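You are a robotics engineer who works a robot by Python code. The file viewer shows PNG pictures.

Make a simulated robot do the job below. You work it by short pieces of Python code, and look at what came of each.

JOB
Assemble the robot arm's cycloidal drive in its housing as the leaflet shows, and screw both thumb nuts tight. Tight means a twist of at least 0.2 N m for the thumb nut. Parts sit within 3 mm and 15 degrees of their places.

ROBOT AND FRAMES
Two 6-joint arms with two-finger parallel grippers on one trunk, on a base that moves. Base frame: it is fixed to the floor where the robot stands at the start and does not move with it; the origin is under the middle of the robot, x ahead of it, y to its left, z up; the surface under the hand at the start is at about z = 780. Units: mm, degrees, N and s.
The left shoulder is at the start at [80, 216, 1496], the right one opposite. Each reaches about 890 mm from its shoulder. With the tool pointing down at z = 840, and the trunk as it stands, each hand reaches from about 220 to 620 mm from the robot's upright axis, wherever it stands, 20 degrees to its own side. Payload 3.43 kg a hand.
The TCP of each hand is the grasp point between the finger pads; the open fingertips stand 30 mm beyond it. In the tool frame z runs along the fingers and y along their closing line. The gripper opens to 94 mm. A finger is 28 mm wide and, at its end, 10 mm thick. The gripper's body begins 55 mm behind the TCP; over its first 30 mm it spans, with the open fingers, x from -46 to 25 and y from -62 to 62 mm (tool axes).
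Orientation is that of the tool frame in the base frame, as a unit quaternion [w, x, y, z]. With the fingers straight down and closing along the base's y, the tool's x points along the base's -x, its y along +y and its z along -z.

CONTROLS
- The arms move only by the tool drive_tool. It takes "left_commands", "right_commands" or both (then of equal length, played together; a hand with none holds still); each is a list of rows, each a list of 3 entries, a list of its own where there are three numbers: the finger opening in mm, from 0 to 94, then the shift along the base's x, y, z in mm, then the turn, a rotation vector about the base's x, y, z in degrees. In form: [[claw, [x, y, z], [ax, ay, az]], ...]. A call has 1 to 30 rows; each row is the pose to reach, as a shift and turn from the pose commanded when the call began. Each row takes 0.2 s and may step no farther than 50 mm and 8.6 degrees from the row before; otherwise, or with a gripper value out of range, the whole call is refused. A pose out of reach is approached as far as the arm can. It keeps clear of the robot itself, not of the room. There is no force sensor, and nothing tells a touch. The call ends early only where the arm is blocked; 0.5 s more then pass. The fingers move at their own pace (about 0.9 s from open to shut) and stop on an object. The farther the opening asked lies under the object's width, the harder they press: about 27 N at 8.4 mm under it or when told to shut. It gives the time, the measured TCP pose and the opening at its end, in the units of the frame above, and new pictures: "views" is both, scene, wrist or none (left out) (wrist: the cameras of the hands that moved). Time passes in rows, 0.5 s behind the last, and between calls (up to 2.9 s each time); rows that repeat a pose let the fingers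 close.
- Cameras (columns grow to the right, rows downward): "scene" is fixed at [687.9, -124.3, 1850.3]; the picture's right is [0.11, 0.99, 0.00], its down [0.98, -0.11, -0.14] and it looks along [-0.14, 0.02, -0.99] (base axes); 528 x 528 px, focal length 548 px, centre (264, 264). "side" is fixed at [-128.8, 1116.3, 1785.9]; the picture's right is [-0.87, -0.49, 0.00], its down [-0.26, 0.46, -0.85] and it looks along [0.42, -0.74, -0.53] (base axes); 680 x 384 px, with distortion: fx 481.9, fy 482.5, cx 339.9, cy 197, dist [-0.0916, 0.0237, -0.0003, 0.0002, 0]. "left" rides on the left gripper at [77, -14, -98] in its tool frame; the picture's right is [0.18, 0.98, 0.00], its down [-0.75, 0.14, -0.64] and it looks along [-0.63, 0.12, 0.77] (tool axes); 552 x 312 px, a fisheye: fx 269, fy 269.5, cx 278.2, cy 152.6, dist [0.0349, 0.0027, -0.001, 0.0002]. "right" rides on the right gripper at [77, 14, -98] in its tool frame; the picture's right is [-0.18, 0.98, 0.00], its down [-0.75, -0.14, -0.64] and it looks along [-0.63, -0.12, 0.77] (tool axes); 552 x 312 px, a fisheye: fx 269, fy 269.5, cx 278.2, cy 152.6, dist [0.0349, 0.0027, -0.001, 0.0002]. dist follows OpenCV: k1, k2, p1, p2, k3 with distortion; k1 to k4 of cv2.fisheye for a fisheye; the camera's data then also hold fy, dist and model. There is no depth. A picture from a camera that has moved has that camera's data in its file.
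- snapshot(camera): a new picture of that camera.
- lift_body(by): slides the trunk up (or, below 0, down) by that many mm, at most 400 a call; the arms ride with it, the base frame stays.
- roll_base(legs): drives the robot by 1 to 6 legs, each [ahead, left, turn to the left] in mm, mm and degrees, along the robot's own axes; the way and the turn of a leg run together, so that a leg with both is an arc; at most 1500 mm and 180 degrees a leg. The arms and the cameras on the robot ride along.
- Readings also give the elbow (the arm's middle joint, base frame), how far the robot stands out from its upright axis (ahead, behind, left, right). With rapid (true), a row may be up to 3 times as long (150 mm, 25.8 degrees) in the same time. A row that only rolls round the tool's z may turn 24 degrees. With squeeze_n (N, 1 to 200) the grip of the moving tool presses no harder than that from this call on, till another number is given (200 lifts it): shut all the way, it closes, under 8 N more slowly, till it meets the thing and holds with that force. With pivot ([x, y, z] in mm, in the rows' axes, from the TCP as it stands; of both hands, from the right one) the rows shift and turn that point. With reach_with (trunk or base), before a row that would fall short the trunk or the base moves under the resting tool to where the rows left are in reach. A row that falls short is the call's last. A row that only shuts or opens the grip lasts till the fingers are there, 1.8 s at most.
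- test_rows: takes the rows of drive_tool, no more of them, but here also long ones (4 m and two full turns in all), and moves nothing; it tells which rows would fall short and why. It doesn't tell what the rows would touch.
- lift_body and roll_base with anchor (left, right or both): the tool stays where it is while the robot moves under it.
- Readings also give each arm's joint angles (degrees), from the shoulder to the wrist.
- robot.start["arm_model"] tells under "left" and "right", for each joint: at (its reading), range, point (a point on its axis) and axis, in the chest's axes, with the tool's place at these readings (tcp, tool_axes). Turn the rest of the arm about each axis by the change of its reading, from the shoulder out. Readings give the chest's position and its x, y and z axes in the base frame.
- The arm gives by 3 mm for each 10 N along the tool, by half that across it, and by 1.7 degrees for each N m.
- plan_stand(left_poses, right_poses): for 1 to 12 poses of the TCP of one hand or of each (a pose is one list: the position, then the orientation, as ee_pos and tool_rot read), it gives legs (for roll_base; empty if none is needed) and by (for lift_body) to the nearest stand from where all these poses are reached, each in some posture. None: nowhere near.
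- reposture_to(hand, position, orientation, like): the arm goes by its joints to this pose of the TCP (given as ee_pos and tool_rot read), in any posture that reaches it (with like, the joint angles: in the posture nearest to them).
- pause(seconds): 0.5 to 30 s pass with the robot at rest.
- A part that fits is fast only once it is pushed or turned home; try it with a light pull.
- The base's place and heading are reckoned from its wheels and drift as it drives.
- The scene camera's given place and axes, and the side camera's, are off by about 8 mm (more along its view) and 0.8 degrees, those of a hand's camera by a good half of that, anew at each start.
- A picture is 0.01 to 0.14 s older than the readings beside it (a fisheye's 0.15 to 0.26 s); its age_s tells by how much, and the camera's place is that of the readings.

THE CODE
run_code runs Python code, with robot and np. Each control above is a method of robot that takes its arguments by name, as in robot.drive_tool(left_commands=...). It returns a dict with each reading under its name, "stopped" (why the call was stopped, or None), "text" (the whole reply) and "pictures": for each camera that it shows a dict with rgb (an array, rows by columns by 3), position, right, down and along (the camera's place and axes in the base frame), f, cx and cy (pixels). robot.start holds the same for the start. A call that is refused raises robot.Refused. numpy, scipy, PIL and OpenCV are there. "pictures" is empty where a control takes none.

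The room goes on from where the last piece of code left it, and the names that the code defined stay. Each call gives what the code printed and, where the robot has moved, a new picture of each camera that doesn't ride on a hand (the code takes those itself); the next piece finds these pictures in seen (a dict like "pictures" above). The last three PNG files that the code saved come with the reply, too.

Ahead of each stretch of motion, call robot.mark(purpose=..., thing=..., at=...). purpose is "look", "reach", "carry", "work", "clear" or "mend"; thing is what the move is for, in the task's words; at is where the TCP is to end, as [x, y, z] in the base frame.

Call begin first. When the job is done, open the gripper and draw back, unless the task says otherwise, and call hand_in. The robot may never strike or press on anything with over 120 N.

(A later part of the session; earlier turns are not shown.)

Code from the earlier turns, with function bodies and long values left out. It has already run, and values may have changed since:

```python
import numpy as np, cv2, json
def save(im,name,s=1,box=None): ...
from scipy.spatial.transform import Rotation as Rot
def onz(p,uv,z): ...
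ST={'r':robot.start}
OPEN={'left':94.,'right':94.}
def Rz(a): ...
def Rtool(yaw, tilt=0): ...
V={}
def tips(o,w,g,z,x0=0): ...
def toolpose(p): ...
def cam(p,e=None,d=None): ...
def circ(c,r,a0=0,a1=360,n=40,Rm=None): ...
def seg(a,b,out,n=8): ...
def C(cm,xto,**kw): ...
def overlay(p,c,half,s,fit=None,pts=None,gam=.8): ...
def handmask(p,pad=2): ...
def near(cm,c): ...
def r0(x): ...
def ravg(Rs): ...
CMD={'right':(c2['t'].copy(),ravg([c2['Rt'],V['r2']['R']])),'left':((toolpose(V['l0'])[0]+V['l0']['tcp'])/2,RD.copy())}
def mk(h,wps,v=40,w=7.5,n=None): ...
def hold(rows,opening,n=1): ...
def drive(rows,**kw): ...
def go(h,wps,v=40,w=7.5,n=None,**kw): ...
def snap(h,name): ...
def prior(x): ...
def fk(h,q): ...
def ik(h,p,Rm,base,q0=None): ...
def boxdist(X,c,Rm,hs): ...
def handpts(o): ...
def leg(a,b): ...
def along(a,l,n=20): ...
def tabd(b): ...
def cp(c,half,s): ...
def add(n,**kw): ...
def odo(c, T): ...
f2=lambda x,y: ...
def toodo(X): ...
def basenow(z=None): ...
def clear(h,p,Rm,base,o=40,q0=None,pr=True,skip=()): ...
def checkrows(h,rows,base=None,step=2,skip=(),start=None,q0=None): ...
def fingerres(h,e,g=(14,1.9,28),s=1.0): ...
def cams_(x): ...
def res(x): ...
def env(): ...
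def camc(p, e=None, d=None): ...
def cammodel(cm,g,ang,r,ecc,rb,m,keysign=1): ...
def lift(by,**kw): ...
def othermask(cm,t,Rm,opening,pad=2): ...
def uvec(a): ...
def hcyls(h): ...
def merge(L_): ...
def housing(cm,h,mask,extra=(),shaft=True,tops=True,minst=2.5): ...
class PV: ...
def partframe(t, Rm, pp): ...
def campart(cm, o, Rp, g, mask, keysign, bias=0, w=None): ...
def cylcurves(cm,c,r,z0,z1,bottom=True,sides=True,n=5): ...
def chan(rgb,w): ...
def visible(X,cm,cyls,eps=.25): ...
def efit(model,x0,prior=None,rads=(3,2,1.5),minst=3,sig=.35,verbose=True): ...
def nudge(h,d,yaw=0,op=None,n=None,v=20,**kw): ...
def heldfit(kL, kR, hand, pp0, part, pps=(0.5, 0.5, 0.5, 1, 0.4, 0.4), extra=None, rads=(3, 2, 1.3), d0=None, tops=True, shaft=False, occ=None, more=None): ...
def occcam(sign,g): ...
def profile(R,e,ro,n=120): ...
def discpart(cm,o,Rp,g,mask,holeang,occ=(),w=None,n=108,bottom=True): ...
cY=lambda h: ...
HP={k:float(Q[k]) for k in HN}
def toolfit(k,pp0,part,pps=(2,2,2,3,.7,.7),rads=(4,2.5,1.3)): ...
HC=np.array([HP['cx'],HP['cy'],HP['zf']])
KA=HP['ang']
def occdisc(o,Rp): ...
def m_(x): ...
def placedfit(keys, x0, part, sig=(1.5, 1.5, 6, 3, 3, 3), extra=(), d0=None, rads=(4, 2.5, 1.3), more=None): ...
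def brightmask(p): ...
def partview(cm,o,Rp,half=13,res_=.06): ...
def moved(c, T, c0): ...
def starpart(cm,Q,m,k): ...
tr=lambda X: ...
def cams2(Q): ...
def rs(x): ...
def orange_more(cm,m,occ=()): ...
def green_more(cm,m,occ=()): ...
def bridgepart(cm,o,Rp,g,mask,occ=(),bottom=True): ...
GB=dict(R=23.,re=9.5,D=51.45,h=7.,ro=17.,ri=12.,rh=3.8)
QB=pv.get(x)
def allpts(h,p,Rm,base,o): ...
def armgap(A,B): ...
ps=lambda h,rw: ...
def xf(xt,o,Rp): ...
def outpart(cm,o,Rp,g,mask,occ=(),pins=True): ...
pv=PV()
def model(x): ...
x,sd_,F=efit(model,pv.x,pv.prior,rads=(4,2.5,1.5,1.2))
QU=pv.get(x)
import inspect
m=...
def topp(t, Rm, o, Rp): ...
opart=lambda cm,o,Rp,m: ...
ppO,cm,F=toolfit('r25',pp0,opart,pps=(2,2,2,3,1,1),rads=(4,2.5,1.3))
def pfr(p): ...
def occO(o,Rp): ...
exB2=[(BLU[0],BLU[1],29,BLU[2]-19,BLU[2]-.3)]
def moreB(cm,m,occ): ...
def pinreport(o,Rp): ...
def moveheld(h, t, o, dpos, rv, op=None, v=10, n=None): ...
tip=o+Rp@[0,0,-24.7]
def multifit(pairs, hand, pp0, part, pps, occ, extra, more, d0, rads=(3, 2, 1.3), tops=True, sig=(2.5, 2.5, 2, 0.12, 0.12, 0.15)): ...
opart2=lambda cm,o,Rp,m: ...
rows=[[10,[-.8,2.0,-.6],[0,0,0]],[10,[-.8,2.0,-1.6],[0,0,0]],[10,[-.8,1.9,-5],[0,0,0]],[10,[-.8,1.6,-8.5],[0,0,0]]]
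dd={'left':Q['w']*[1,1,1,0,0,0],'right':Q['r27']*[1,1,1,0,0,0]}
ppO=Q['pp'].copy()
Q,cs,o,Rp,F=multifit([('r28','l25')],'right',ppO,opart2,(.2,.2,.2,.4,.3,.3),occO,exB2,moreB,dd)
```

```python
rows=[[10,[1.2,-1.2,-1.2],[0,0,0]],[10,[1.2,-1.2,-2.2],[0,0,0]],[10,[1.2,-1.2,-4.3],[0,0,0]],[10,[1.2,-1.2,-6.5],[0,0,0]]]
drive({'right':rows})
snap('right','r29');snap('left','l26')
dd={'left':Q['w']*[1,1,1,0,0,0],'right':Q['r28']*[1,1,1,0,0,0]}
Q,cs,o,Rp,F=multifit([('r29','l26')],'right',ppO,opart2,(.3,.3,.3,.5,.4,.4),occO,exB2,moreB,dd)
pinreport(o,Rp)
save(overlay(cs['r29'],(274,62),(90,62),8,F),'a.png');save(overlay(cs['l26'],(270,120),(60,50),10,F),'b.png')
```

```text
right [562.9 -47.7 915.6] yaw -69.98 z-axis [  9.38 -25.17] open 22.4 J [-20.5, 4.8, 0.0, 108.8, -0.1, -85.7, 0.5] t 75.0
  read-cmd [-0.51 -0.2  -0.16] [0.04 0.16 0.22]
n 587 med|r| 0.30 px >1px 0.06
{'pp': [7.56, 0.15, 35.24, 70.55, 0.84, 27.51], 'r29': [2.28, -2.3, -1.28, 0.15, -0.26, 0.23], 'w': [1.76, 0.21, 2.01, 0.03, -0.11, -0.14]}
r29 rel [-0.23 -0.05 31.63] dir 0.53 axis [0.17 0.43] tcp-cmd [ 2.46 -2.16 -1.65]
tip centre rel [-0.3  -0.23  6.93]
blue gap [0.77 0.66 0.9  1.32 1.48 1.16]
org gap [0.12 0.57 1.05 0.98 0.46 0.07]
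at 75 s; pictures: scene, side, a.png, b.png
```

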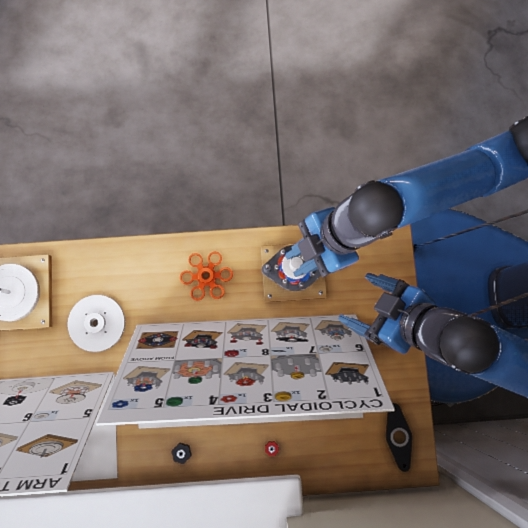

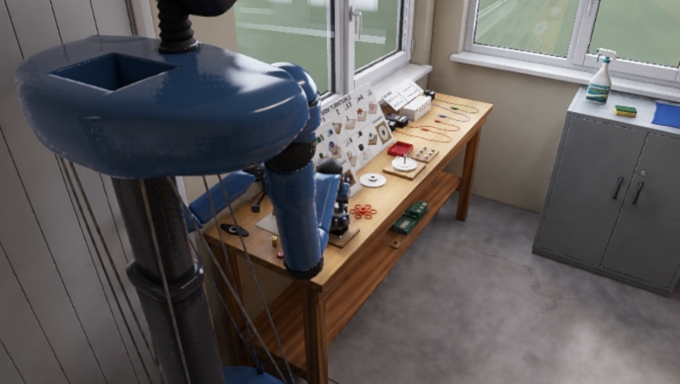

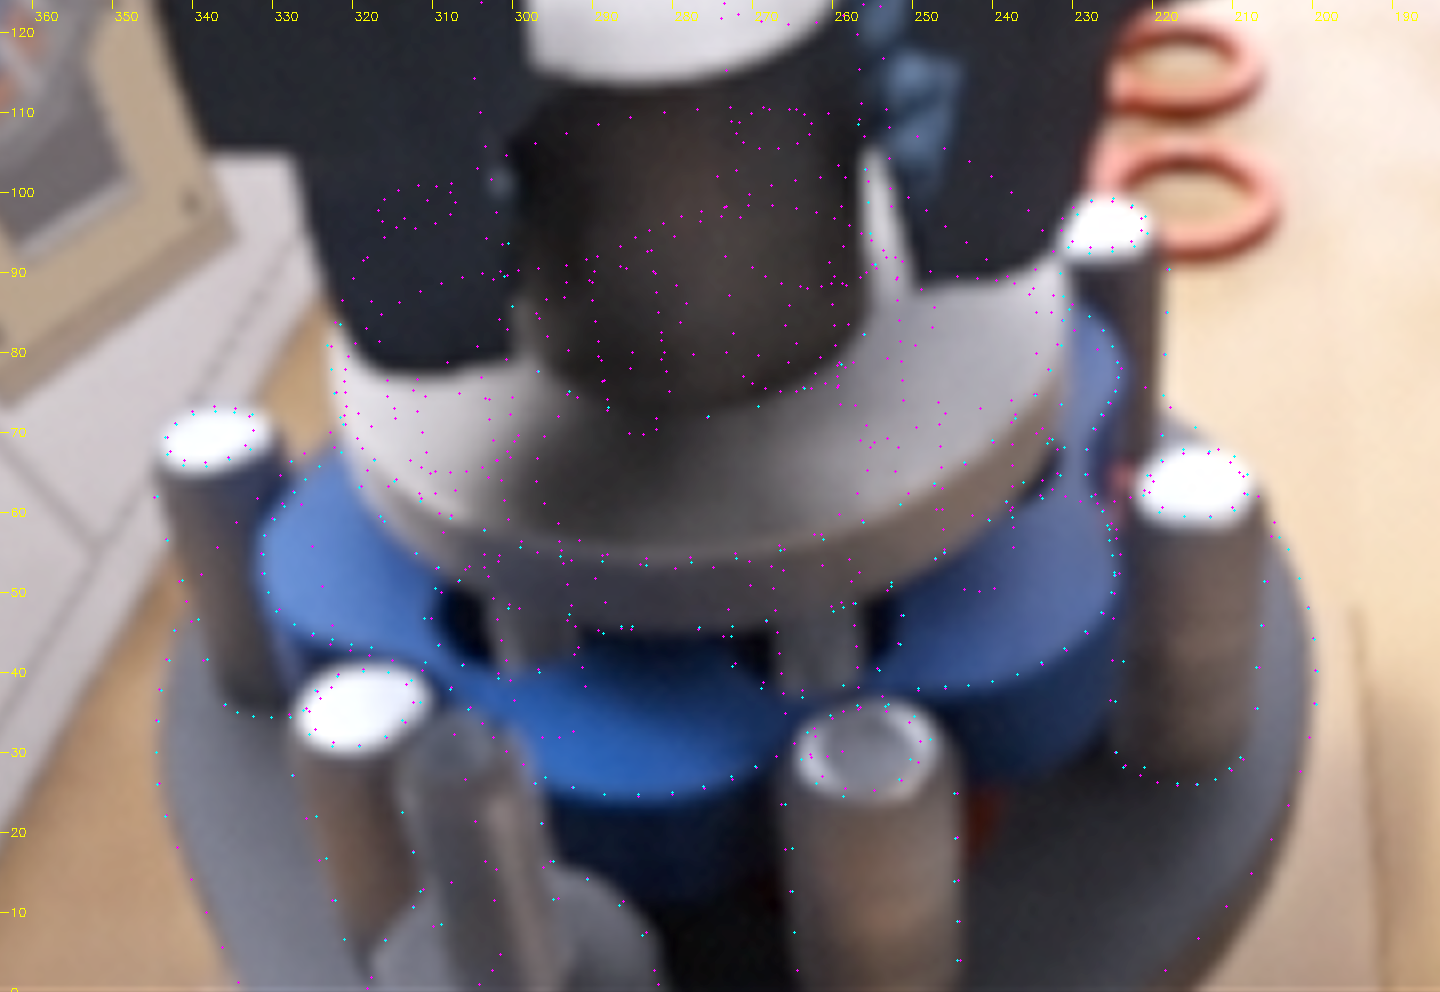

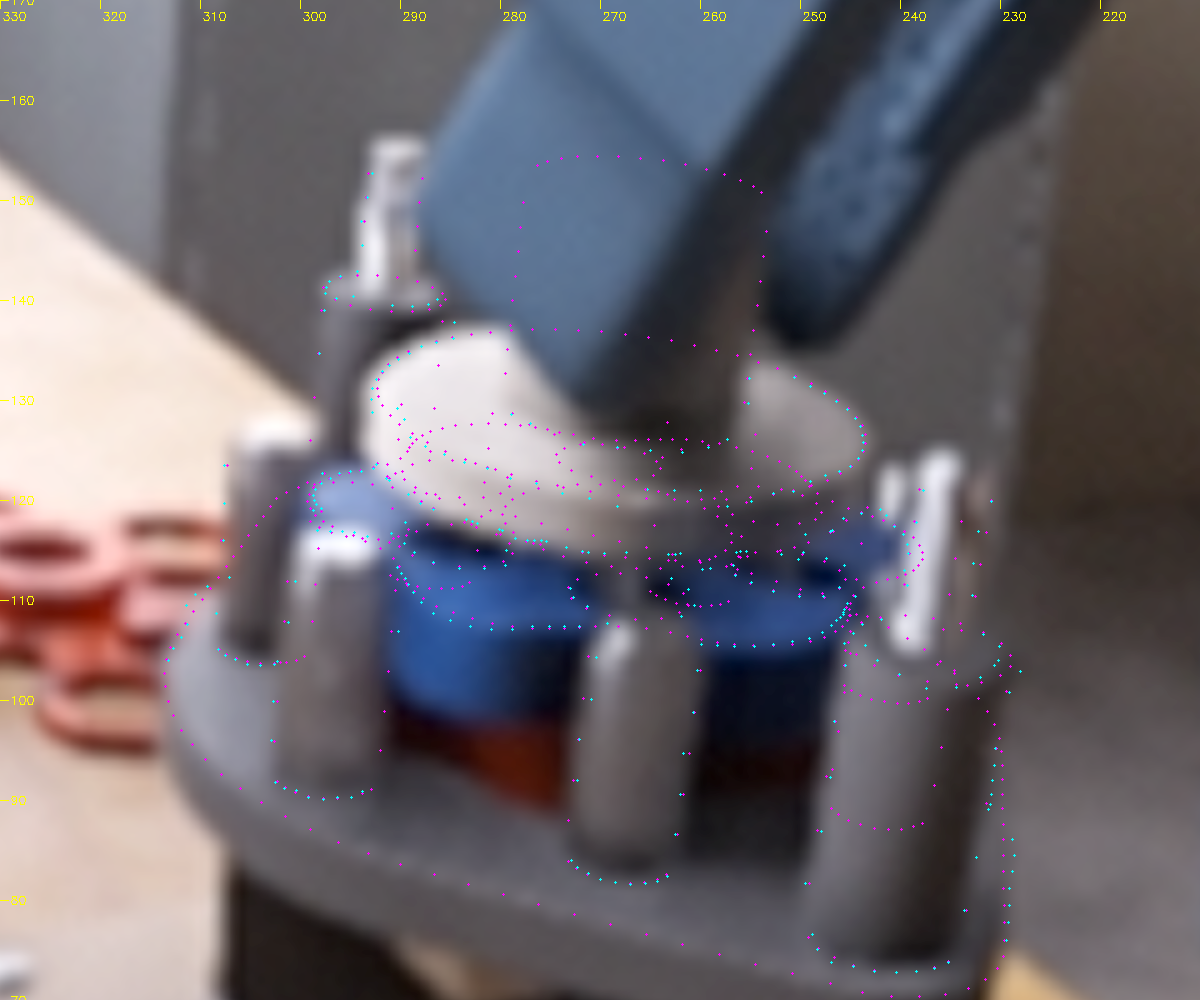

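```python
rows=[[10,[.1,0,-2],[0,0,0]],[10,[.15,0,-4.2],[0,0,0]],[10,[.15,0,-6],[0,0,0]]]
drive({'right':rows})
snap('right','r30');snap('left','l27')
dd={'left':Q['w']*[1,1,1,0,0,0],'right':Q['r29']*[1,1,1,0,0,0]}
opart3=lambda cm,o,Rp,m:outpart(cm,o,Rp,QU,m,occ=hcyls(HP)+exB2,pins=False)
Q,cs,o,Rp,F=multifit([('r30','l27')],'right',ppO,opart3,(.3,.3,.3,.5,.4,.4),occO,exB2,moreB,dd)
pinreport(o,Rp)
save(overlay(cs['r30'],(274,72),(90,62),8,F),'a.png');save(overlay(cs['l27'],(270,120),(60,50),10,F),'b.png')
```

```text
right [564.1 -47.1 909.9] yaw -70.00 z-axis [  9.31 -25.25] open 22.2 J [-20.5, 4.7, 0.0, 108.1, -0.1, -84.8, 0.5] t 75.9
  read-cmd [0.54 0.4  0.14] [-0.05  0.22  0.2 ]
n 544 med|r| 0.30 px >1px 0.09
{'pp': [7.44, 0.1, 35.26, 70.27, 1.13, 27.26], 'r30': [2.04, -2.52, -0.38, 0.13, -0.27, 0.14], 'w': [1.52, -0.29, 1.38, -0.08, -0.09, -0.11]}
r30 rel [-0.05 -0.39 27.07] dir 0.13 axis [0.31 0.85] tcp-cmd [ 2.49 -2.31 -0.27]
tip centre rel [-0.19 -0.76  2.37]
blue gap [0.15 0.08 0.42 0.92 1.02 0.6 ]
org gap [0.78 1.2  1.54 1.36 0.91 0.66]
at 76 s; pictures: scene, side, a.png, b.png
```

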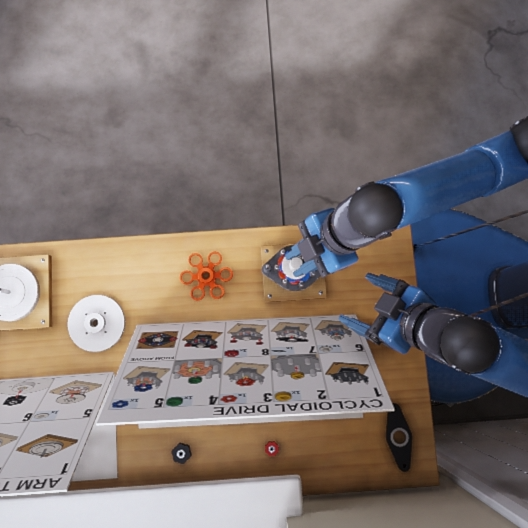

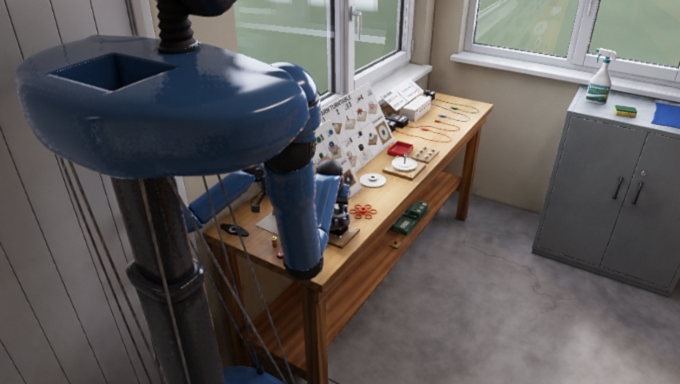

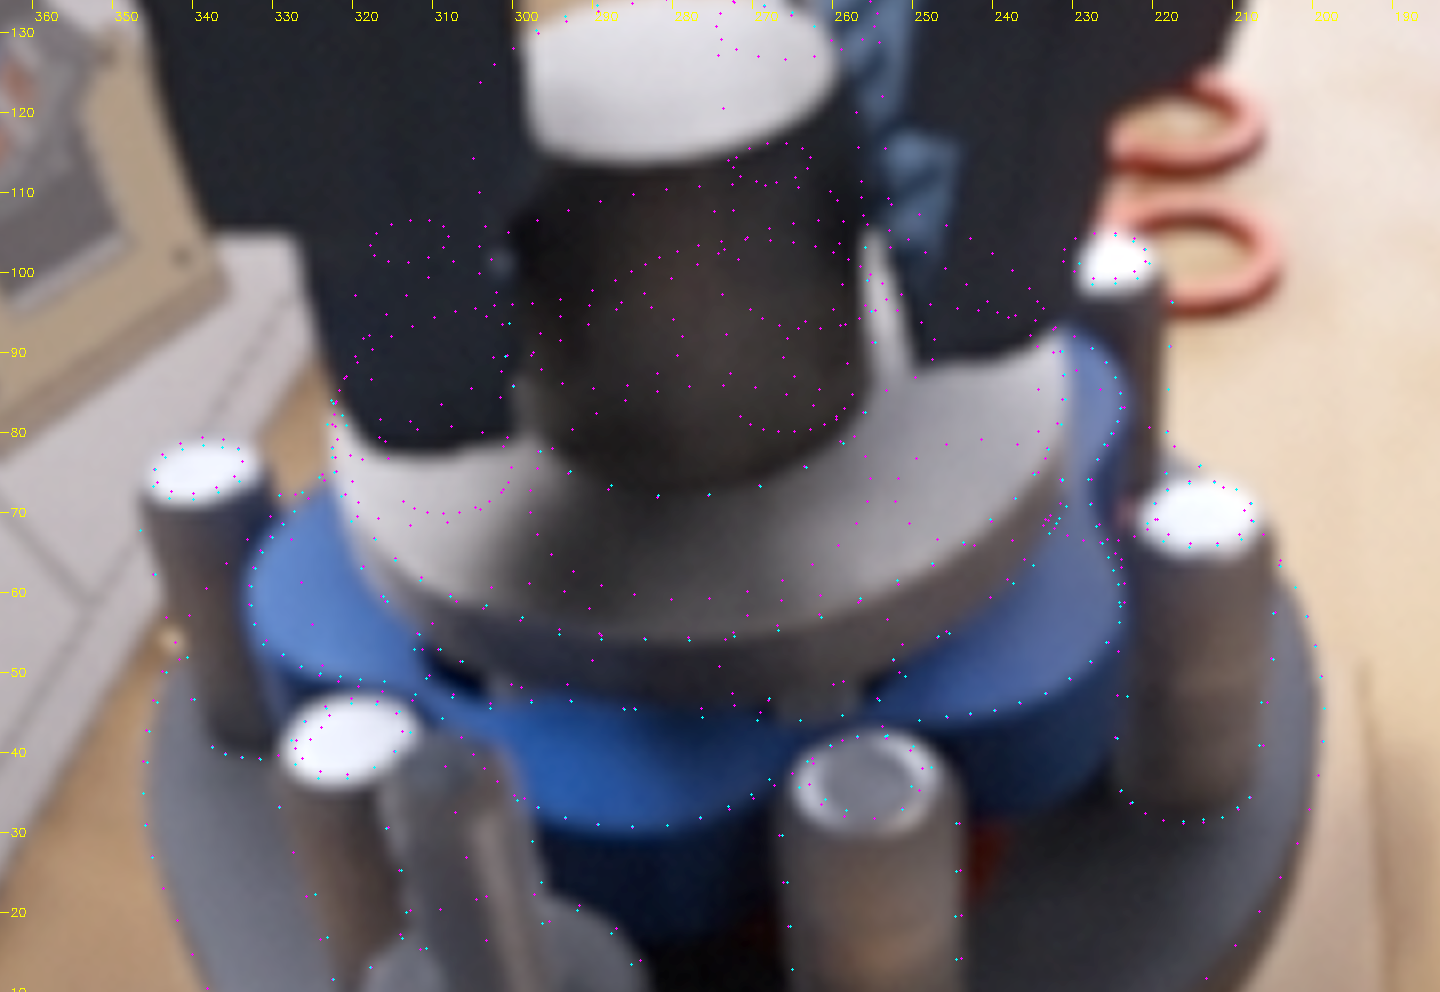

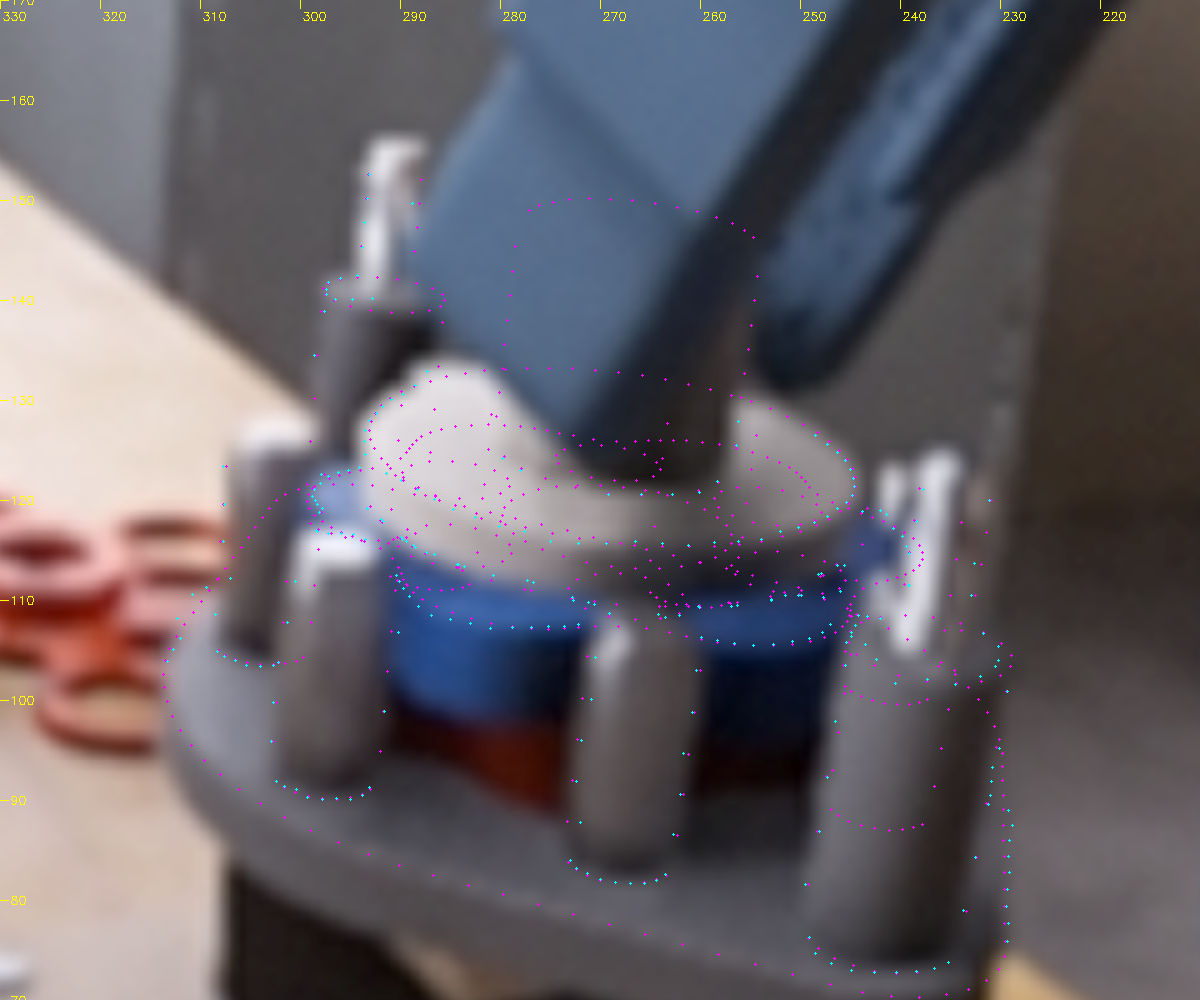

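```python
OUT=np.r_[o,0.13,0,0]
for k in V:
    if k.startswith('r') and 'cmd' in V[k]:
        R_=V[k]['cmd'][1];print(k,np.round(V[k]['cmd'][0]),np.round(R_[:,2],2),V[k]['open'])
SN=HC+51.45*uvec(KA+180);SF=HC+51.45*uvec(KA);print(SN,SF)
def sweepgap(pR,RR,zt,studs=(SN,SF),z=67):
    A=allpts('right',pR,RR,basenow(zt),94);g=[]
    for s in studs:
        g.append(min(armgap(A,allpts('left',s+[0,0,z],Rtool(y),basenow(zt),40)) for y in range(-280,50,30)))
    return np.round(g),round(armgap(A,allpts('left',HC+[0,0,55],Rtool(-90),basenow(zt),60)))
for az,dist,tl,z in[(-10,105,38,920),(-20,110,38,920),(-30,115,38,920),(0,105,38,920),(-20,125,38,920)]:
    RR=Rtool(az,tl);pR=np.r_[HC[:2],z]-dist*uvec(az)
    for zt in(1360,1491):
        clear('right',pR,RR,basenow(zt),94)
    print(az,dist,sweepgap(pR,RR,1450))
```

```text
r3 [ 491. -327.  819.] [-0.  0. -1.] 20.4
r4 [ 516. -240.  985.] [-0.  0. -1.] 20.2
r5 [366.   4. 984.] [ 0. -0. -1.] 20.2
r6 [375. -43. 984.] [ 0. -0. -1.] 20.2
r7 [376. -42. 980.] [ 0. -0. -1.] 20.2
r8 [376. -42. 981.] [ 0. -0. -1.] 20.2
r9 [376. -42. 981.] [ 0. -0. -1.] 20.2
r10 [376. -42. 981.] [ 0. -0. -1.] 20.2
r11 [376. -42. 981.] [ 0. -0. -1.] 20.2
r12 [376. -42. 981.] [ 0. -0. -1.] 20.2
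r13 [376. -42. 981.] [ 0. -0. -1.] 20.2
r14 [376. -42. 981.] [ 0. -0. -1.] 20.2
r15 [376. -42. 981.] [ 0. -0. -1.] 20.2
r16 [568. -57. 914.] [ 0.  0. -1.] 20.2
r17 [566. -58. 900.] [ 0.  0. -1.] 20.2
r18 [566. -58. 894.] [ 0.  0. -1.] 20.5
r19 [395. -38. 968.] [ 0. -0. -1.] 44.8
r20 [395. -38. 968.] [ 0. -0. -1.] 44.8
r21 [395. -38. 968.] [ 0. -0. -1.] 44.8
r22 [ 589. -308. 1142.] [ 0.12 -0.45 -0.88] 39.3
r23 [ 589. -308.  884.] [ 0.12 -0.45 -0.88] 39.3
r24 [ 591. -322.  844.] [ 0.12 -0.45 -0.88] 39.3
r25 [ 592. -322.  845.] [ 0.12 -0.45 -0.88] 22.2
r26 [566. -50. 933.] [ 0.16 -0.44 -0.88] 22.4
r27 [563. -48. 931.] [ 0.16 -0.44 -0.88] 22.4
r28 [562. -46. 922.] [ 0.16 -0.44 -0.88] 22.4
r29 [563. -48. 916.] [ 0.16 -0.44 -0.88] 22.4
r30 [564. -48. 910.] [ 0.16 -0.44 -0.88] 22.2
[570.03  -7.19 847.79] [ 569.77 -110.09  847.79]
right [466.5 -40.4 920. ] err 0.0 [   8.   11.    0.   99.   39. -104.  -76.] [(25.0, 'fing', 'housing'), (107.0, 'body', 'housing'), (157.0, 'wrist', 'housing'), (172.0, 'cam', 'housing')]
right [466.5 -40.4 920. ] err 0.0 [  8.  10.   0.  75.  38. -86. -91.] [(25.0, 'fing', 'housing'), (107.0, 'body', 'housing'), (157.0, 'wrist', 'housing'), (172.0, 'cam', 'housing')]
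-10 105 (array([11., 24.]), 43)
right [466.53 -21.01 920.  ] err 0.0 [   8.    4.    0.  107.   38. -100.  -68.] [(22.0, 'fing', 'housing'), (105.0, 'body', 'housing'), (154.0, 'wrist', 'housing'), (167.0, 'cam', 'housing')]
right [466.53 -21.01 920.  ] err 0.0 [  8.   3.   0.  84.  38. -81. -82.] [(22.0, 'fing', 'housing'), (105.0, 'body', 'housing'), (154.0, 'wrist', 'housing'), (167.0, 'cam', 'housing')]
-20 110 (array([ 7., 34.]), 48)
right [470.31  -1.14 920.  ] err 0.0 [  7.  -2.   0. 114.  35. -94. -59.] [(24.0, 'fing', 'housing'), (104.0, 'body', 'housing'), (151.0, 'wrist', 'housing'), (164.0, 'cam', 'housing')]
right [470.31  -1.14 920.  ] err 0.0 [  7.  -3.   0.  92.  36. -75. -72.] [(24.0, 'fing', 'housing'), (104.0, 'body', 'housing'), (151.0, 'wrist', 'housing'), (164.0, 'cam', 'housing')]
-30 115 (array([ 9., 47.]), 54)
right [464.9  -58.64 920.  ] err 0.0 [   8.   17.    0.   90.   40. -108.  -85.] [(32.0, 'fing', 'housing'), (112.0, 'body', 'housing'), (158.0, 'wrist', 'housing'), (177.0, 'cam', 'housing')]
right [464.9  -58.64 920.  ] err 0.0 [   8.   18.    0.   65.   38.  -89. -100.] [(32.0, 'fing', 'housing'), (112.0, 'body', 'housing'), (158.0, 'wrist', 'housing'), (177.0, 'cam', 'housing')]
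0 105 (array([22., 21.]), 46)
right [452.44 -15.88 920.  ] err 0.0 [  10.    4.    0.  107.   38. -101.  -69.] [(36.0, 'fing', 'housing'), (114.0, 'body', 'housing'), (165.0, 'wrist', 'housing'), (181.0, 'cam', 'housing')]
right [452.44 -15.88 920.  ] err 0.0 [ 10.   3.   0.  85.  38. -82. -84.] [(36.0, 'fing', 'housing'), (114.0, 'body', 'housing'), (165.0, 'wrist', 'housing'), (181.0, 'cam', 'housing')]
-20 125 (array([19., 46.]), 62)
at 76 s; pictures: none, as the robot has not moved
```

```python
RW=Rtool(-10,36);pW=np.r_[HC[:2],922]-128*uvec(-10);print(pW,sweepgap(pW,RW,1450))
OPEN['right']=36
p0,R0=CMD['right']
rowsR=mk('right',[(p0+[-2,6,32],R0,40),([520,-40,955],Rtool(-48,30),65),(pW,RW,94)],v=30,w=7)
checkrows('right',rowsR,skip=('table',))
OPEN['right']=10
CMD['left']=(camc(V['l27'])['t'].copy(),CMD['left'][1]);print(CMD['left'][0])
pB=np.array([879,113,876.]);RB=Rtool(3.5)
rowsL=mk('left',[([690,122,935],Rtool(-98,22),72),([790,150,925],Rtool(-45,5),68),([862,125,895],Rtool(-8,0),66),(pB,RB,66)],v=30,w=7.5)
checkrows('left',rowsL,step=1)
q=np.array(ST['r']['left_joint angles'])
for rw in rowsL:
    q,err,rs=clear('left',CMD['left'][0]+rw[1],Rot.from_rotvec(np.radians(rw[2])).as_matrix()@CMD['left'][1],basenow(),rw[0],q0=q)
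clear('left',[893.9,112.3,813.5],RB,basenow(),66)
print(robot.test_rows(left_commands=rowsL)['text'])
print(robot.test_rows(right_commands=rowsR)['text'])
```

```text
[443.85 -36.41 922.  ] (array([25., 40.]), 63)
right 11 rows; min [((-1.0, 'fing', 'housing'), 0, np.float64(0.0)), ((16.0, 'fing', 'housing'), 1, np.float64(0.0))] max err 0.0 end q [  10.   11.    0.   99.   38. -106.  -78.]
[650.82  52.96 928.59]
left 20 rows; min [((15.0, 'fing', 'leaf'), 1, np.float64(0.0)), ((17.0, 'fing', 'leaf'), 2, np.float64(0.0))] max err 5.9 end q [  10.  -10.    0.  121.   -0. -112.   84.]
left [654.3   62.56 929.76] err 0.0 [-25. -13.   0. 127.   6. -79.  -9.] [(24.0, 'fing', 'leaf'), (35.0, 'body', 'leaf'), (44.0, 'upper', 'knob'), (45.0, 'elb', 'knob')]
left [661.84  81.19 931.83] err 0.0 [-28. -15.   0. 130.   1. -83.   0.] [(15.0, 'fing', 'leaf'), (43.0, 'elb', 'knob'), (44.0, 'upper', 'knob'), (49.0, 'body', 'leaf')]
left [670.13  98.03 933.46] err 0.0 [-31. -16.   0. 132.  -4. -88.   9.] [(17.0, 'fing', 'leaf'), (42.0, 'elb', 'knob'), (43.0, 'upper', 'knob'), (57.0, 'body', 'leaf')]
left [679.14 111.81 934.55] err 0.0 [-33. -16.   0. 134.  -7. -93.  16.] [(20.0, 'fing', 'leaf'), (41.0, 'elb', 'knob'), (42.0, 'upper', 'knob'), (62.0, 'body', 'leaf')]
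left [688.84 121.25 934.99] err 0.0 [-34. -16.   0. 135.  -9. -98.  22.] [(34.0, 'fing', 'leaf'), (40.0, 'upper', 'knob'), (41.0, 'elb', 'knob'), (67.0, 'body', 'leaf')]
left [699.48 127.32 934.83] err 0.0 [ -33.  -16.    0.  135.  -10. -102.   28.] [(41.0, 'upper', 'knob'), (42.0, 'elb', 'knob'), (47.0, 'fing', 'leaf'), (71.0, 'body', 'leaf')]
left [711.31 132.89 934.26] err 0.0 [ -32.  -16.    0.  136.  -10. -104.   33.] [(42.0, 'elb', 'knob'), (43.0, 'upper', 'knob'), (59.0, 'fing', 'leaf'), (68.0, 'body', 'leaf')]
left [724.08 137.87 933.32] err 0.0 [ -29.  -16.    0.  136.   -9. -107.   38.] [(43.0, 'elb', 'knob'), (45.0, 'upper', 'knob'), (62.0, 'fing', 'leaf'), (65.0, 'body', 'leaf')]
left [737.54 142.15 932.05] err 0.0 [ -27.  -16.    0.  136.   -9. -109.   42.] [(44.0, 'elb', 'knob'), (48.0, 'upper', 'knob'), (58.0, 'fing', 'leaf'), (64.0, 'body', 'leaf')]
left [751.43 145.62 930.49] err 0.0 [ -24.  -16.    0.  136.   -8. -111.   46.] [(45.0, 'elb', 'knob'), (51.0, 'upper', 'knob'), (52.0, 'fing', 'leaf'), (58.0, 'body', 'leaf')]
left [765.5  148.15 928.68] err 0.0 [ -20.  -16.    0.  136.   -7. -114.   50.] [(45.0, 'elb', 'knob'), (50.0, 'fing', 'leaf'), (53.0, 'body', 'leaf'), (53.0, 'upper', 'knob')]
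left [779.49 149.64 926.66] err 1.9 [ -16.  -16.    0.  136.   -6. -115.   54.] [(45.0, 'elb', 'knob'), (52.0, 'body', 'leaf'), (52.0, 'fing', 'leaf'), (56.0, 'upper', 'knob')]
left [793.2  149.91 924.43] err 5.9 [ -12.  -16.    0.  135.   -5. -115.   57.] [(44.0, 'body', 'leaf'), (45.0, 'elb', 'knob'), (52.0, 'fing', 'leaf'), (58.0, 'fore', 'knob')]
left [807.42 147.76 920.94] err 5.7 [  -8.  -16.    0.  134.   -4. -115.   61.] [(41.0, 'body', 'leaf'), (44.0, 'elb', 'knob'), (49.0, 'fing', 'leaf'), (55.0, 'fore', 'knob')]
left [822.09 143.34 915.94] err 5.0 [  -4.  -15.    0.  133.   -3. -115.   64.] [(37.0, 'body', 'leaf'), (43.0, 'elb', 'knob'), (52.0, 'fing', 'leaf'), (52.0, 'fore', 'knob')]
left [836.64 137.44 909.67] err 3.8 [  -0.  -14.    0.  131.   -2. -115.   68.] [(40.0, 'body', 'leaf'), (40.0, 'elb', 'knob'), (46.0, 'wrist', 'leaf'), (48.0, 'fore', 'knob')]
left [850.47 130.89 902.37] err 2.0 [   4.  -13.    0.  129.   -1. -115.   72.] [(36.0, 'elb', 'knob'), (37.0, 'body', 'leaf'), (42.0, 'fore', 'knob'), (43.0, 'wrist', 'leaf')]
left [863.01 124.46 894.25] err 0.0 [   7.  -11.    0.  126.   -0. -115.   76.] [(31.0, 'elb', 'knob'), (37.0, 'fore', 'knob'), (42.0, 'wrist', 'leaf'), (43.0, 'body', 'leaf')]
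left [873.94 117.09 882.72] err 0.0 [   9.  -10.    0.  123.   -0. -113.   81.] [(28.0, 'cam', 'leaf'), (28.0, 'elb', 'knob'), (33.0, 'fore', 'knob'), (43.0, 'wrist', 'leaf')]
left [879. 113. 876.] err 0.0 [  10.  -10.    0.  121.   -0. -112.   84.] [(22.0, 'cam', 'leaf'), (26.0, 'elb', 'knob'), (32.0, 'fore', 'knob'), (43.0, 'wrist', 'leaf')]
left [893.9 112.3 813.5] err 0.0 [  13.  -11.    0.  111.   -0. -100.   81.] [(24.0, 'elb', 'knob'), (27.0, 'fore', 'knob'), (49.0, 'body', 'wall'), (49.0, 'body', 'wall2')]
left hand would fall short: row 13, 14, 15, 16 (row 13: joint 5 at its end (1 is at the shoulder); short by 13.0 mm and 7.0 degrees; another posture of the arm reaches the last pose; with reach_with the robot looks for a place from which the rows are in reach)
every row is in reach
at 76 s; pictures: scene, side
```

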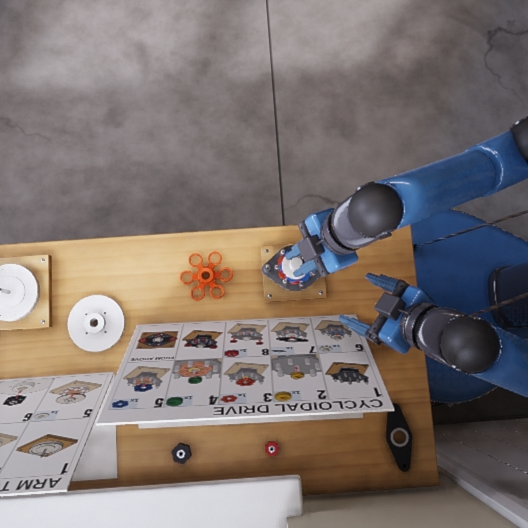

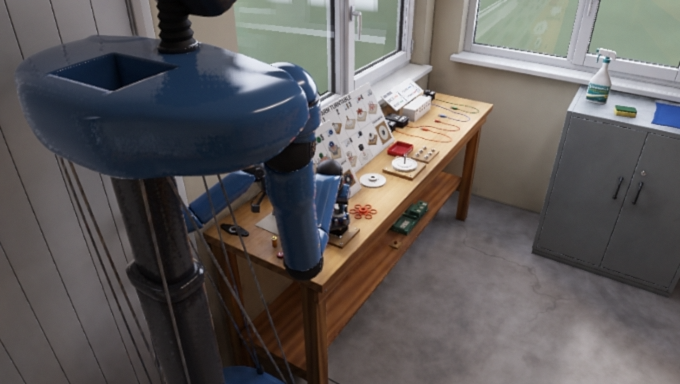

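```python
rowsL=mk('left',[([682,122,915],Rtool(-100,24),72),([785,146,892],Rtool(-46,7),68),([860,126,878],Rtool(-8,1),66),([879,114,872.],RB,66)],v=30,w=7.5)
q=np.array(ST['r']['left_joint angles'])
for rw in rowsL:
    q,err,rs=clear('left',CMD['left'][0]+rw[1],Rot.from_rotvec(np.radians(rw[2])).as_matrix()@CMD['left'][1],basenow(),rw[0],q0=q)
print(robot.test_rows(left_commands=rowsL)['text'])
OPEN['right']=36
rowsR=mk('right',[(p0+[-2,6,32],R0,40),([520,-40,955],Rtool(-48,30),65),(pW,RW,94)],v=24,w=5.5)
OPEN['right']=10
def at(h,rw): return CMD[h][0]+rw[1],Rot.from_rotvec(np.radians(rw[2])).as_matrix()@CMD[h][1]
print([round(armgap(allpts('left',*at('left',rowsL[i]),basenow(),72),allpts('right',*at('right',rowsR[min(i,len(rowsR)-1)]),basenow(),70))) for i in range(0,len(rowsL),2)])
for rw in rowsR: print(at('right',rw)[0],rw[0])
```

```text
left [653.57  63.41 926.96] err 0.0 [-25. -14.   0. 127.   6. -78.  -9.] [(23.0, 'fing', 'leaf'), (35.0, 'body', 'leaf'), (44.0, 'elb', 'knob'), (44.0, 'upper', 'knob')]
left [659.84  83.8  923.72] err 0.0 [-29. -16.   0. 129.   0. -81.   1.] [(13.0, 'fing', 'leaf'), (43.0, 'elb', 'knob'), (45.0, 'upper', 'knob'), (49.0, 'body', 'leaf')]
left [667.08 101.86 920.52] err 0.0 [-32. -17.   0. 131.  -5. -85.  10.] [(16.0, 'fing', 'leaf'), (42.0, 'elb', 'knob'), (44.0, 'upper', 'knob'), (56.0, 'body', 'leaf')]
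left [675.21 115.61 917.37] err 0.0 [-35. -18.   0. 132.  -8. -89.  18.] [(22.0, 'fing', 'leaf'), (40.0, 'elb', 'knob'), (43.0, 'upper', 'knob'), (62.0, 'body', 'leaf')]
left [684.19 123.28 914.28] err 0.0 [-36. -17.   0. 132. -10. -93.  25.] [(36.0, 'fing', 'leaf'), (40.0, 'elb', 'knob'), (42.0, 'upper', 'knob'), (60.0, 'fing', 'tube')]
left [694.66 128.45 911.23] err 0.0 [-35. -18.   0. 132. -11. -95.  31.] [(40.0, 'elb', 'knob'), (43.0, 'upper', 'knob'), (48.0, 'fing', 'leaf'), (58.0, 'fing', 'tube')]
left [706.64 133.07 908.2 ] err 0.0 [-33. -18.   0. 132. -11. -98.  36.] [(41.0, 'elb', 'knob'), (45.0, 'upper', 'knob'), (60.0, 'fing', 'tube'), (61.0, 'fing', 'leaf')]
left [719.79 137.08 905.2 ] err 0.0 [ -31.  -18.    0.  132.  -10. -100.   41.] [(43.0, 'elb', 'knob'), (48.0, 'upper', 'knob'), (56.0, 'fing', 'leaf'), (61.0, 'fing', 'tube')]
left [733.75 140.42 902.24] err 0.0 [ -28.  -18.    0.  132.  -10. -102.   45.] [(43.0, 'elb', 'knob'), (51.0, 'fing', 'leaf'), (51.0, 'upper', 'knob'), (54.0, 'fing', 'tube')]
left [748.17 143.04 899.31] err 0.0 [ -25.  -18.    0.  132.   -9. -104.   49.] [(44.0, 'elb', 'knob'), (47.0, 'fing', 'leaf'), (49.0, 'fing', 'tube'), (52.0, 'body', 'leaf')]
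left [762.7  144.87 896.44] err 0.0 [ -22.  -18.    0.  131.   -8. -106.   52.] [(45.0, 'elb', 'knob'), (45.0, 'fing', 'tube'), (48.0, 'fing', 'leaf'), (51.0, 'body', 'leaf')]
left [776.99 145.84 893.61] err 0.0 [ -18.  -17.    0.  130.   -7. -108.   56.] [(42.0, 'fing', 'tube'), (45.0, 'body', 'leaf'), (45.0, 'elb', 'knob'), (51.0, 'fing', 'leaf')]
left [790.83 145.81 890.86] err 0.0 [ -14.  -17.    0.  130.   -6. -110.   59.] [(41.0, 'body', 'leaf'), (45.0, 'elb', 'knob'), (45.0, 'fing', 'tube'), (50.0, 'fing', 'leaf')]
left [805.09 143.96 888.31] err 0.0 [ -10.  -17.    0.  129.   -5. -110.   62.] [(39.0, 'body', 'leaf'), (45.0, 'elb', 'knob'), (51.0, 'fing', 'leaf'), (55.0, 'fing', 'tube')]
left [819.64 140.55 885.87] err 0.0 [  -6.  -16.    0.  128.   -4. -110.   66.] [(40.0, 'body', 'leaf'), (43.0, 'elb', 'knob'), (51.0, 'wrist', 'leaf'), (53.0, 'fore', 'knob')]
left [834.11 136.02 883.38] err 0.0 [  -2.  -15.    0.  127.   -3. -111.   69.] [(42.0, 'elb', 'knob'), (43.0, 'body', 'leaf'), (46.0, 'wrist', 'leaf'), (50.0, 'fore', 'knob')]
left [848.1  130.84 880.7 ] err 0.0 [   2.  -14.    0.  126.   -2. -111.   73.] [(38.0, 'elb', 'knob'), (41.0, 'body', 'leaf'), (41.0, 'wrist', 'leaf'), (44.0, 'fore', 'knob')]
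left [861.24 125.46 877.68] err 0.0 [   6.  -12.    0.  124.   -1. -111.   77.] [(34.0, 'elb', 'knob'), (39.0, 'fore', 'knob'), (41.0, 'wrist', 'leaf'), (46.0, 'cam', 'leaf')]
left [873.26 118.19 874.  ] err 0.0 [   8.  -11.    0.  122.   -0. -111.   81.] [(29.0, 'elb', 'knob'), (30.0, 'cam', 'leaf'), (34.0, 'fore', 'knob'), (43.0, 'wrist', 'leaf')]
left [879. 114. 872.] err 0.0 [  10.  -10.    0.  121.   -0. -111.   84.] [(24.0, 'cam', 'leaf'), (26.0, 'elb', 'knob'), (32.0, 'fore', 'knob'), (44.0, 'wrist', 'leaf')]
every row is in reach
[56, 93, 133, 159, 194, 237, 267, 291, 299, 312]
[563.24 -44.8  923.86] 37.403826808080055
[561.37 -41.44 942.22] 40.443433037876204
[555.65 -40.89 947.63] 46.33053288076319
[545.51 -40.57 951.55] 52.21763272365017
[533.4  -40.35 954.  ] 58.10473256653715
[521.77 -40.07 954.98] 63.991832409424134
[511.64 -39.66 954.6 ] 68.2793781186605
[501.48 -39.22 953.06] 72.23639686963581
[491.22 -38.76 950.3 ] 76.19341562061112
[480.88 -38.28 946.3 ] 80.15043437158643
[470.43 -37.78 941.02] 84.10745312256174
[459.88 -37.25 934.43] 88.06447187353703
[449.22 -36.69 926.49] 92.02149062451235
[443.85 -36.41 922.  ] 94.0
at 76 s; pictures: scene, side
```

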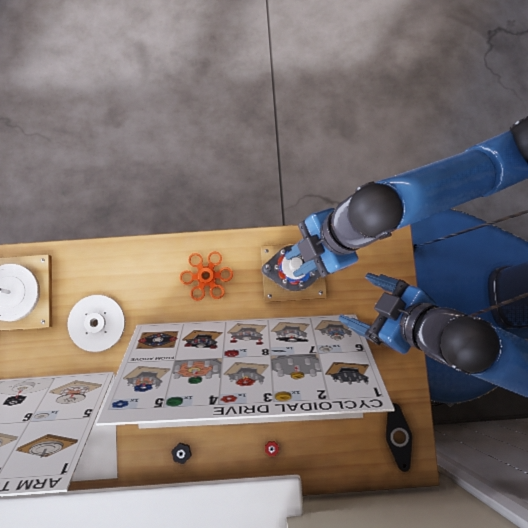

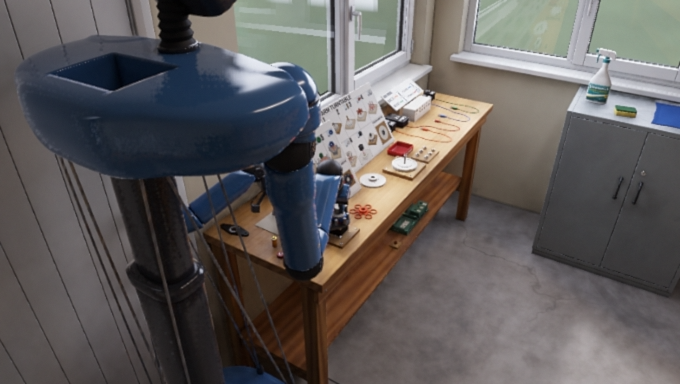

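```python
robot.mark(purpose='clear',thing='white output',at=[float(a) for a in pW])
p0,R0=CMD['right']
drive({'right':[[36,[0,0,0],[0,0,0]],[38,[-.3,1.5,9],[0,0,0]],[40,[-1,4,24],[0,0,0]],[42,[-2,6,34],[0,0,0]]]})
rowsR=mk('right',[([520,-40,955],Rtool(-48,30),65),(pW,RW,94)],v=24,w=5.5)
rowsL=mk('left',[([652,92,922],Rtool(-116,31),70),([684,126,912],Rtool(-98,23),68),([785,146,892],Rtool(-46,7),66),([860,126,878],Rtool(-8,1),66),([879,114,872.],RB,66)],v=30,w=7.5)
checkrows('left',rowsL);t=robot.test_rows(left_commands=rowsL)['text'];print(t)
assert 'every row' in t
robot.mark(purpose='reach',thing='black bridge',at=[893.9,112.3,813.5])
drive({'left':rowsL,'right':rowsR})
snap('left','l28');snap('right','r31')
save(np.vstack([V['l28']['rgb'][::-1,::-1],V['r31']['rgb'][::-1,::-1]]),'a.png',2)
```

```text
right [560.  -40.8 942.5] yaw -70.07 z-axis [  9.22 -24.83] open 42.4 J [-20.4, 5.6, 0.0, 113.3, 0.1, -91.3, 0.4] t 77.8
  read-cmd [-1.56  0.7  -1.26] [0.44 0.29 0.13]
left 20 rows; min [((21.0, 'fing', 'leaf'), 1, np.float64(0.0)), ((24.0, 'cam', 'leaf'), 19, np.float64(0.0))] max err 0.0 end q [  10.  -10.    0.  121.   -0. -111.   84.]
every row is in reach
left [877.9 114.7 871.9] yaw 3.90 z-axis [0.11 0.  ] open 66.7 J [9.7, -10.2, 0.0, 121.2, -0.1, -111.0, 84.1] t 82.3
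right [443.2 -35.8 921.9] yaw -10.05 z-axis [32.97 -5.95] open 92.3 J [10.2, 10.8, 0.0, 99.6, 37.6, -106.6, -78.0] t 82.3
  read-cmd [-1.1  0.7 -0.1] [ 0.   -0.11  0.4 ]
  read-cmd [-0.65  0.61 -0.1 ] [-0.09  0.23 -0.05]
at 82 s; pictures: scene, side, a.png
```

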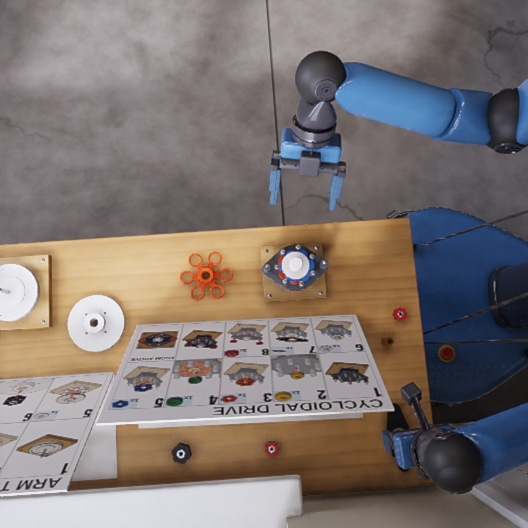

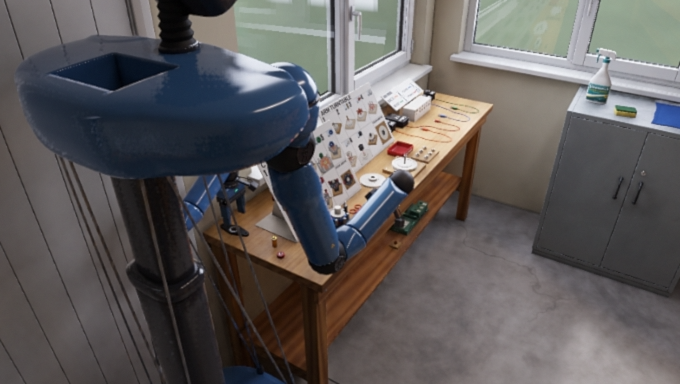

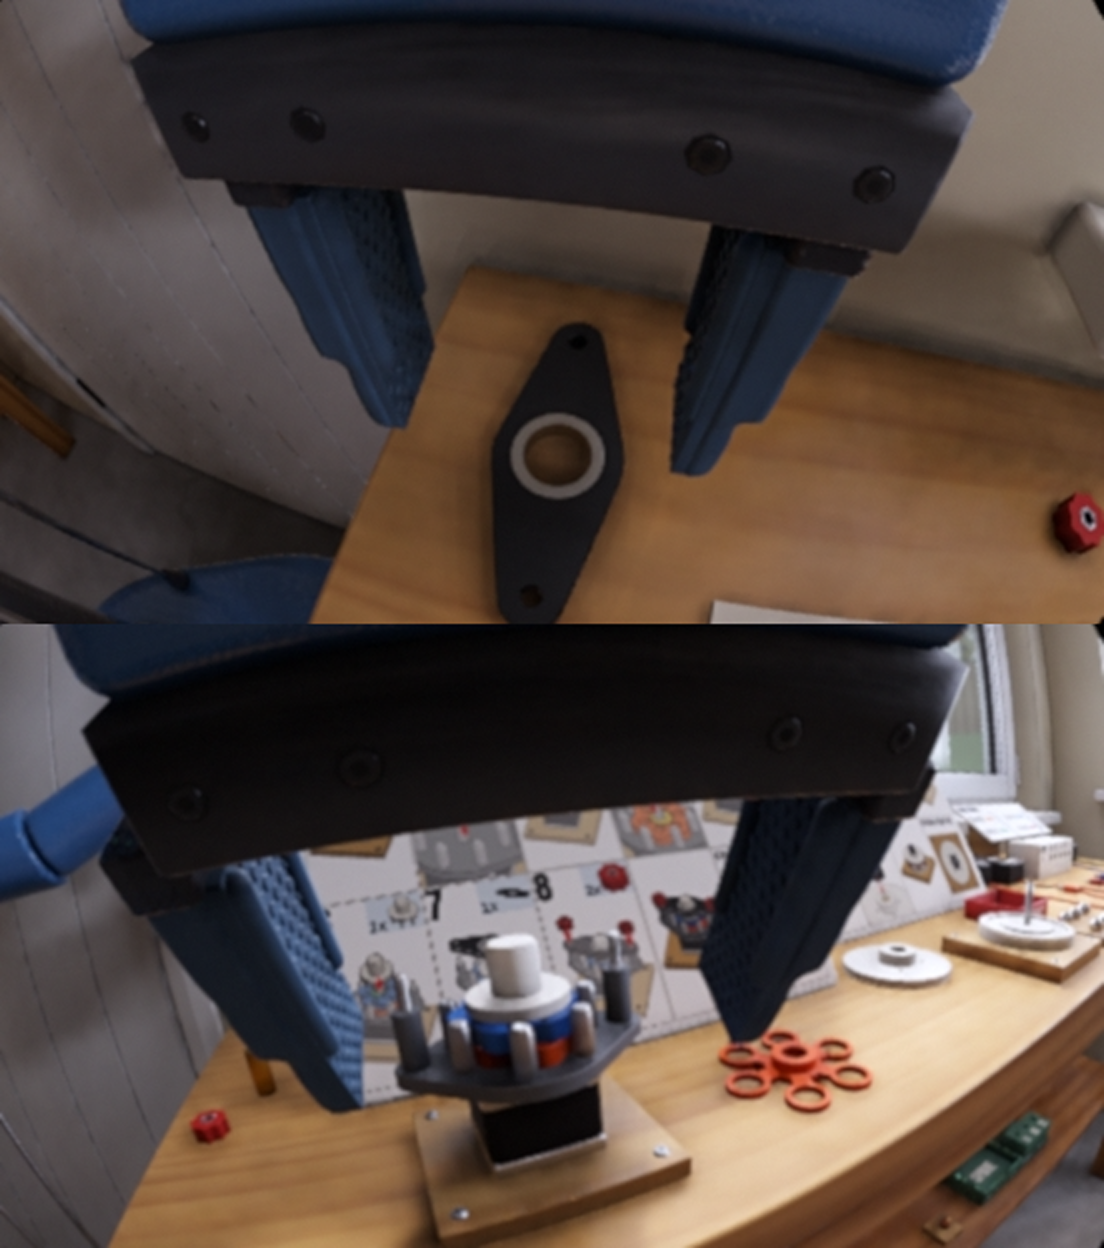

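```python
print(GB);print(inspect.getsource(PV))
Qo,cso,Fo=placedfit(['r31'],OUT,opart3,extra=exB2+occO(OUT[:3],np.eye(3))[:2],more=lambda cm,m:moreB(cm,m,occO(OUT[:3],np.eye(3))[:2]),rads=(5,2.5,1.3))
save(overlay(cso['r31'],(293,115),(75,50),9,Fo),'b.png')
cm=camc(V['l28']);m=V['l28']['mask']
pv=PV();pv.add('c',[893.9,112.3,789.5],[5,5,1]);pv.add('a',3.5,3)
g0=dict(R=23,re=9.5,D=51.45,ro=17,ri=12.3,rh=3.4,h=7)
for k,s in dict(R=2,re=2,D=.1,ro=1,ri=1,rh=.6,h=1.5).items(): pv.add(k,g0[k],s)
uvr=np.array([[551-558/2,311-455/2]]);print(onz(cm,uvr[0],789.5))
pv.x[:2]=list(np.ravel(onz(cm,uvr[0],789.5))[:2])
def model(x):
    Q=pv.get(x);return bridgepart(cm,Q['c'],Rz(Q['a']),Q,m)
x,sd_,F=efit(model,pv.x,pv.prior,rads=(5,3,1.5));QB=pv.get(x);print(QB,sd_)
save(overlay(cm,(273,80),(70,85),6,F,gam=.55),'a.png')
```

```text
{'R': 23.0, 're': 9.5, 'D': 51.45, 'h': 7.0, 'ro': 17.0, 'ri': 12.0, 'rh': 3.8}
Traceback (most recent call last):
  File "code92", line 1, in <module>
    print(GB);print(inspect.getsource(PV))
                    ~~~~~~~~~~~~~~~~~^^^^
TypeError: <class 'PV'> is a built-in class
at 82 s; pictures: none, as the robot has not moved
```

```python
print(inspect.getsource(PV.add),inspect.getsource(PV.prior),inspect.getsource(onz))
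Qo,cso,Fo=placedfit(['r31'],OUT,opart3,extra=exB2+occO(OUT[:3],np.eye(3))[:2],more=lambda cm,m:moreB(cm,m,occO(OUT[:3],np.eye(3))[:2]),rads=(5,2.5,1.3))
save(overlay(cso['r31'],(293,115),(75,50),9,Fo),'b.png')
cm=camc(V['l28']);m=V['l28']['mask']
c0=np.ravel(onz(cm,np.array([551-558/2,311-455/2]),789.5));print(c0)
pv=PV();pv.add('c',c0,[5,5,1]);pv.add('a',3.5,3)
g0=dict(R=23,re=9.5,D=51.45,ro=17,ri=12.3,rh=3.6,h=7)
for k,s in dict(R=2,re=2,D=.1,ro=1,ri=1,rh=.6,h=1.5).items(): pv.add(k,g0[k],s)
def model(x):
    Q=pv.get(x);return bridgepart(cm,Q['c'],Rz(Q['a']),Q,m)
x,sd_,F=efit(model,pv.x,pv.prior,rads=(5,3,1.5));QB=pv.get(x);print(QB,sd_)
save(overlay(cm,(273,80),(70,85),6,F,gam=.55),'a.png')
```

```text
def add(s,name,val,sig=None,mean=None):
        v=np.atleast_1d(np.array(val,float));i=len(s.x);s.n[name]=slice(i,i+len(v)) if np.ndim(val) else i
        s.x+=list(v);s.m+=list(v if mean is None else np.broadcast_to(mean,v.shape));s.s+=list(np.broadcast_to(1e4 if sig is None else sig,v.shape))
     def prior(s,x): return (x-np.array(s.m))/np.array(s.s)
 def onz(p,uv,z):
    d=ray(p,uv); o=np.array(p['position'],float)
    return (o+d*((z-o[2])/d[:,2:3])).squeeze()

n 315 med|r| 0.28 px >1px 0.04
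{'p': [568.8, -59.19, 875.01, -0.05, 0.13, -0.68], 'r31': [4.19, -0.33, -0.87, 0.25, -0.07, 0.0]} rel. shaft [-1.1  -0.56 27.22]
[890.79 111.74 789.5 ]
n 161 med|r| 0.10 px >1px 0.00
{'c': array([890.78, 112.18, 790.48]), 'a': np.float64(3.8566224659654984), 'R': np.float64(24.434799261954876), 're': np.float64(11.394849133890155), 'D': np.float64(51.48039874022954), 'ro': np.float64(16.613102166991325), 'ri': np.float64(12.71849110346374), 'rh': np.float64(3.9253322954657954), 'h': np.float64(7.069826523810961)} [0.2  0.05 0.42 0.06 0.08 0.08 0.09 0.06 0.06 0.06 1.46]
at 82 s; pictures: b.png, a.png
```

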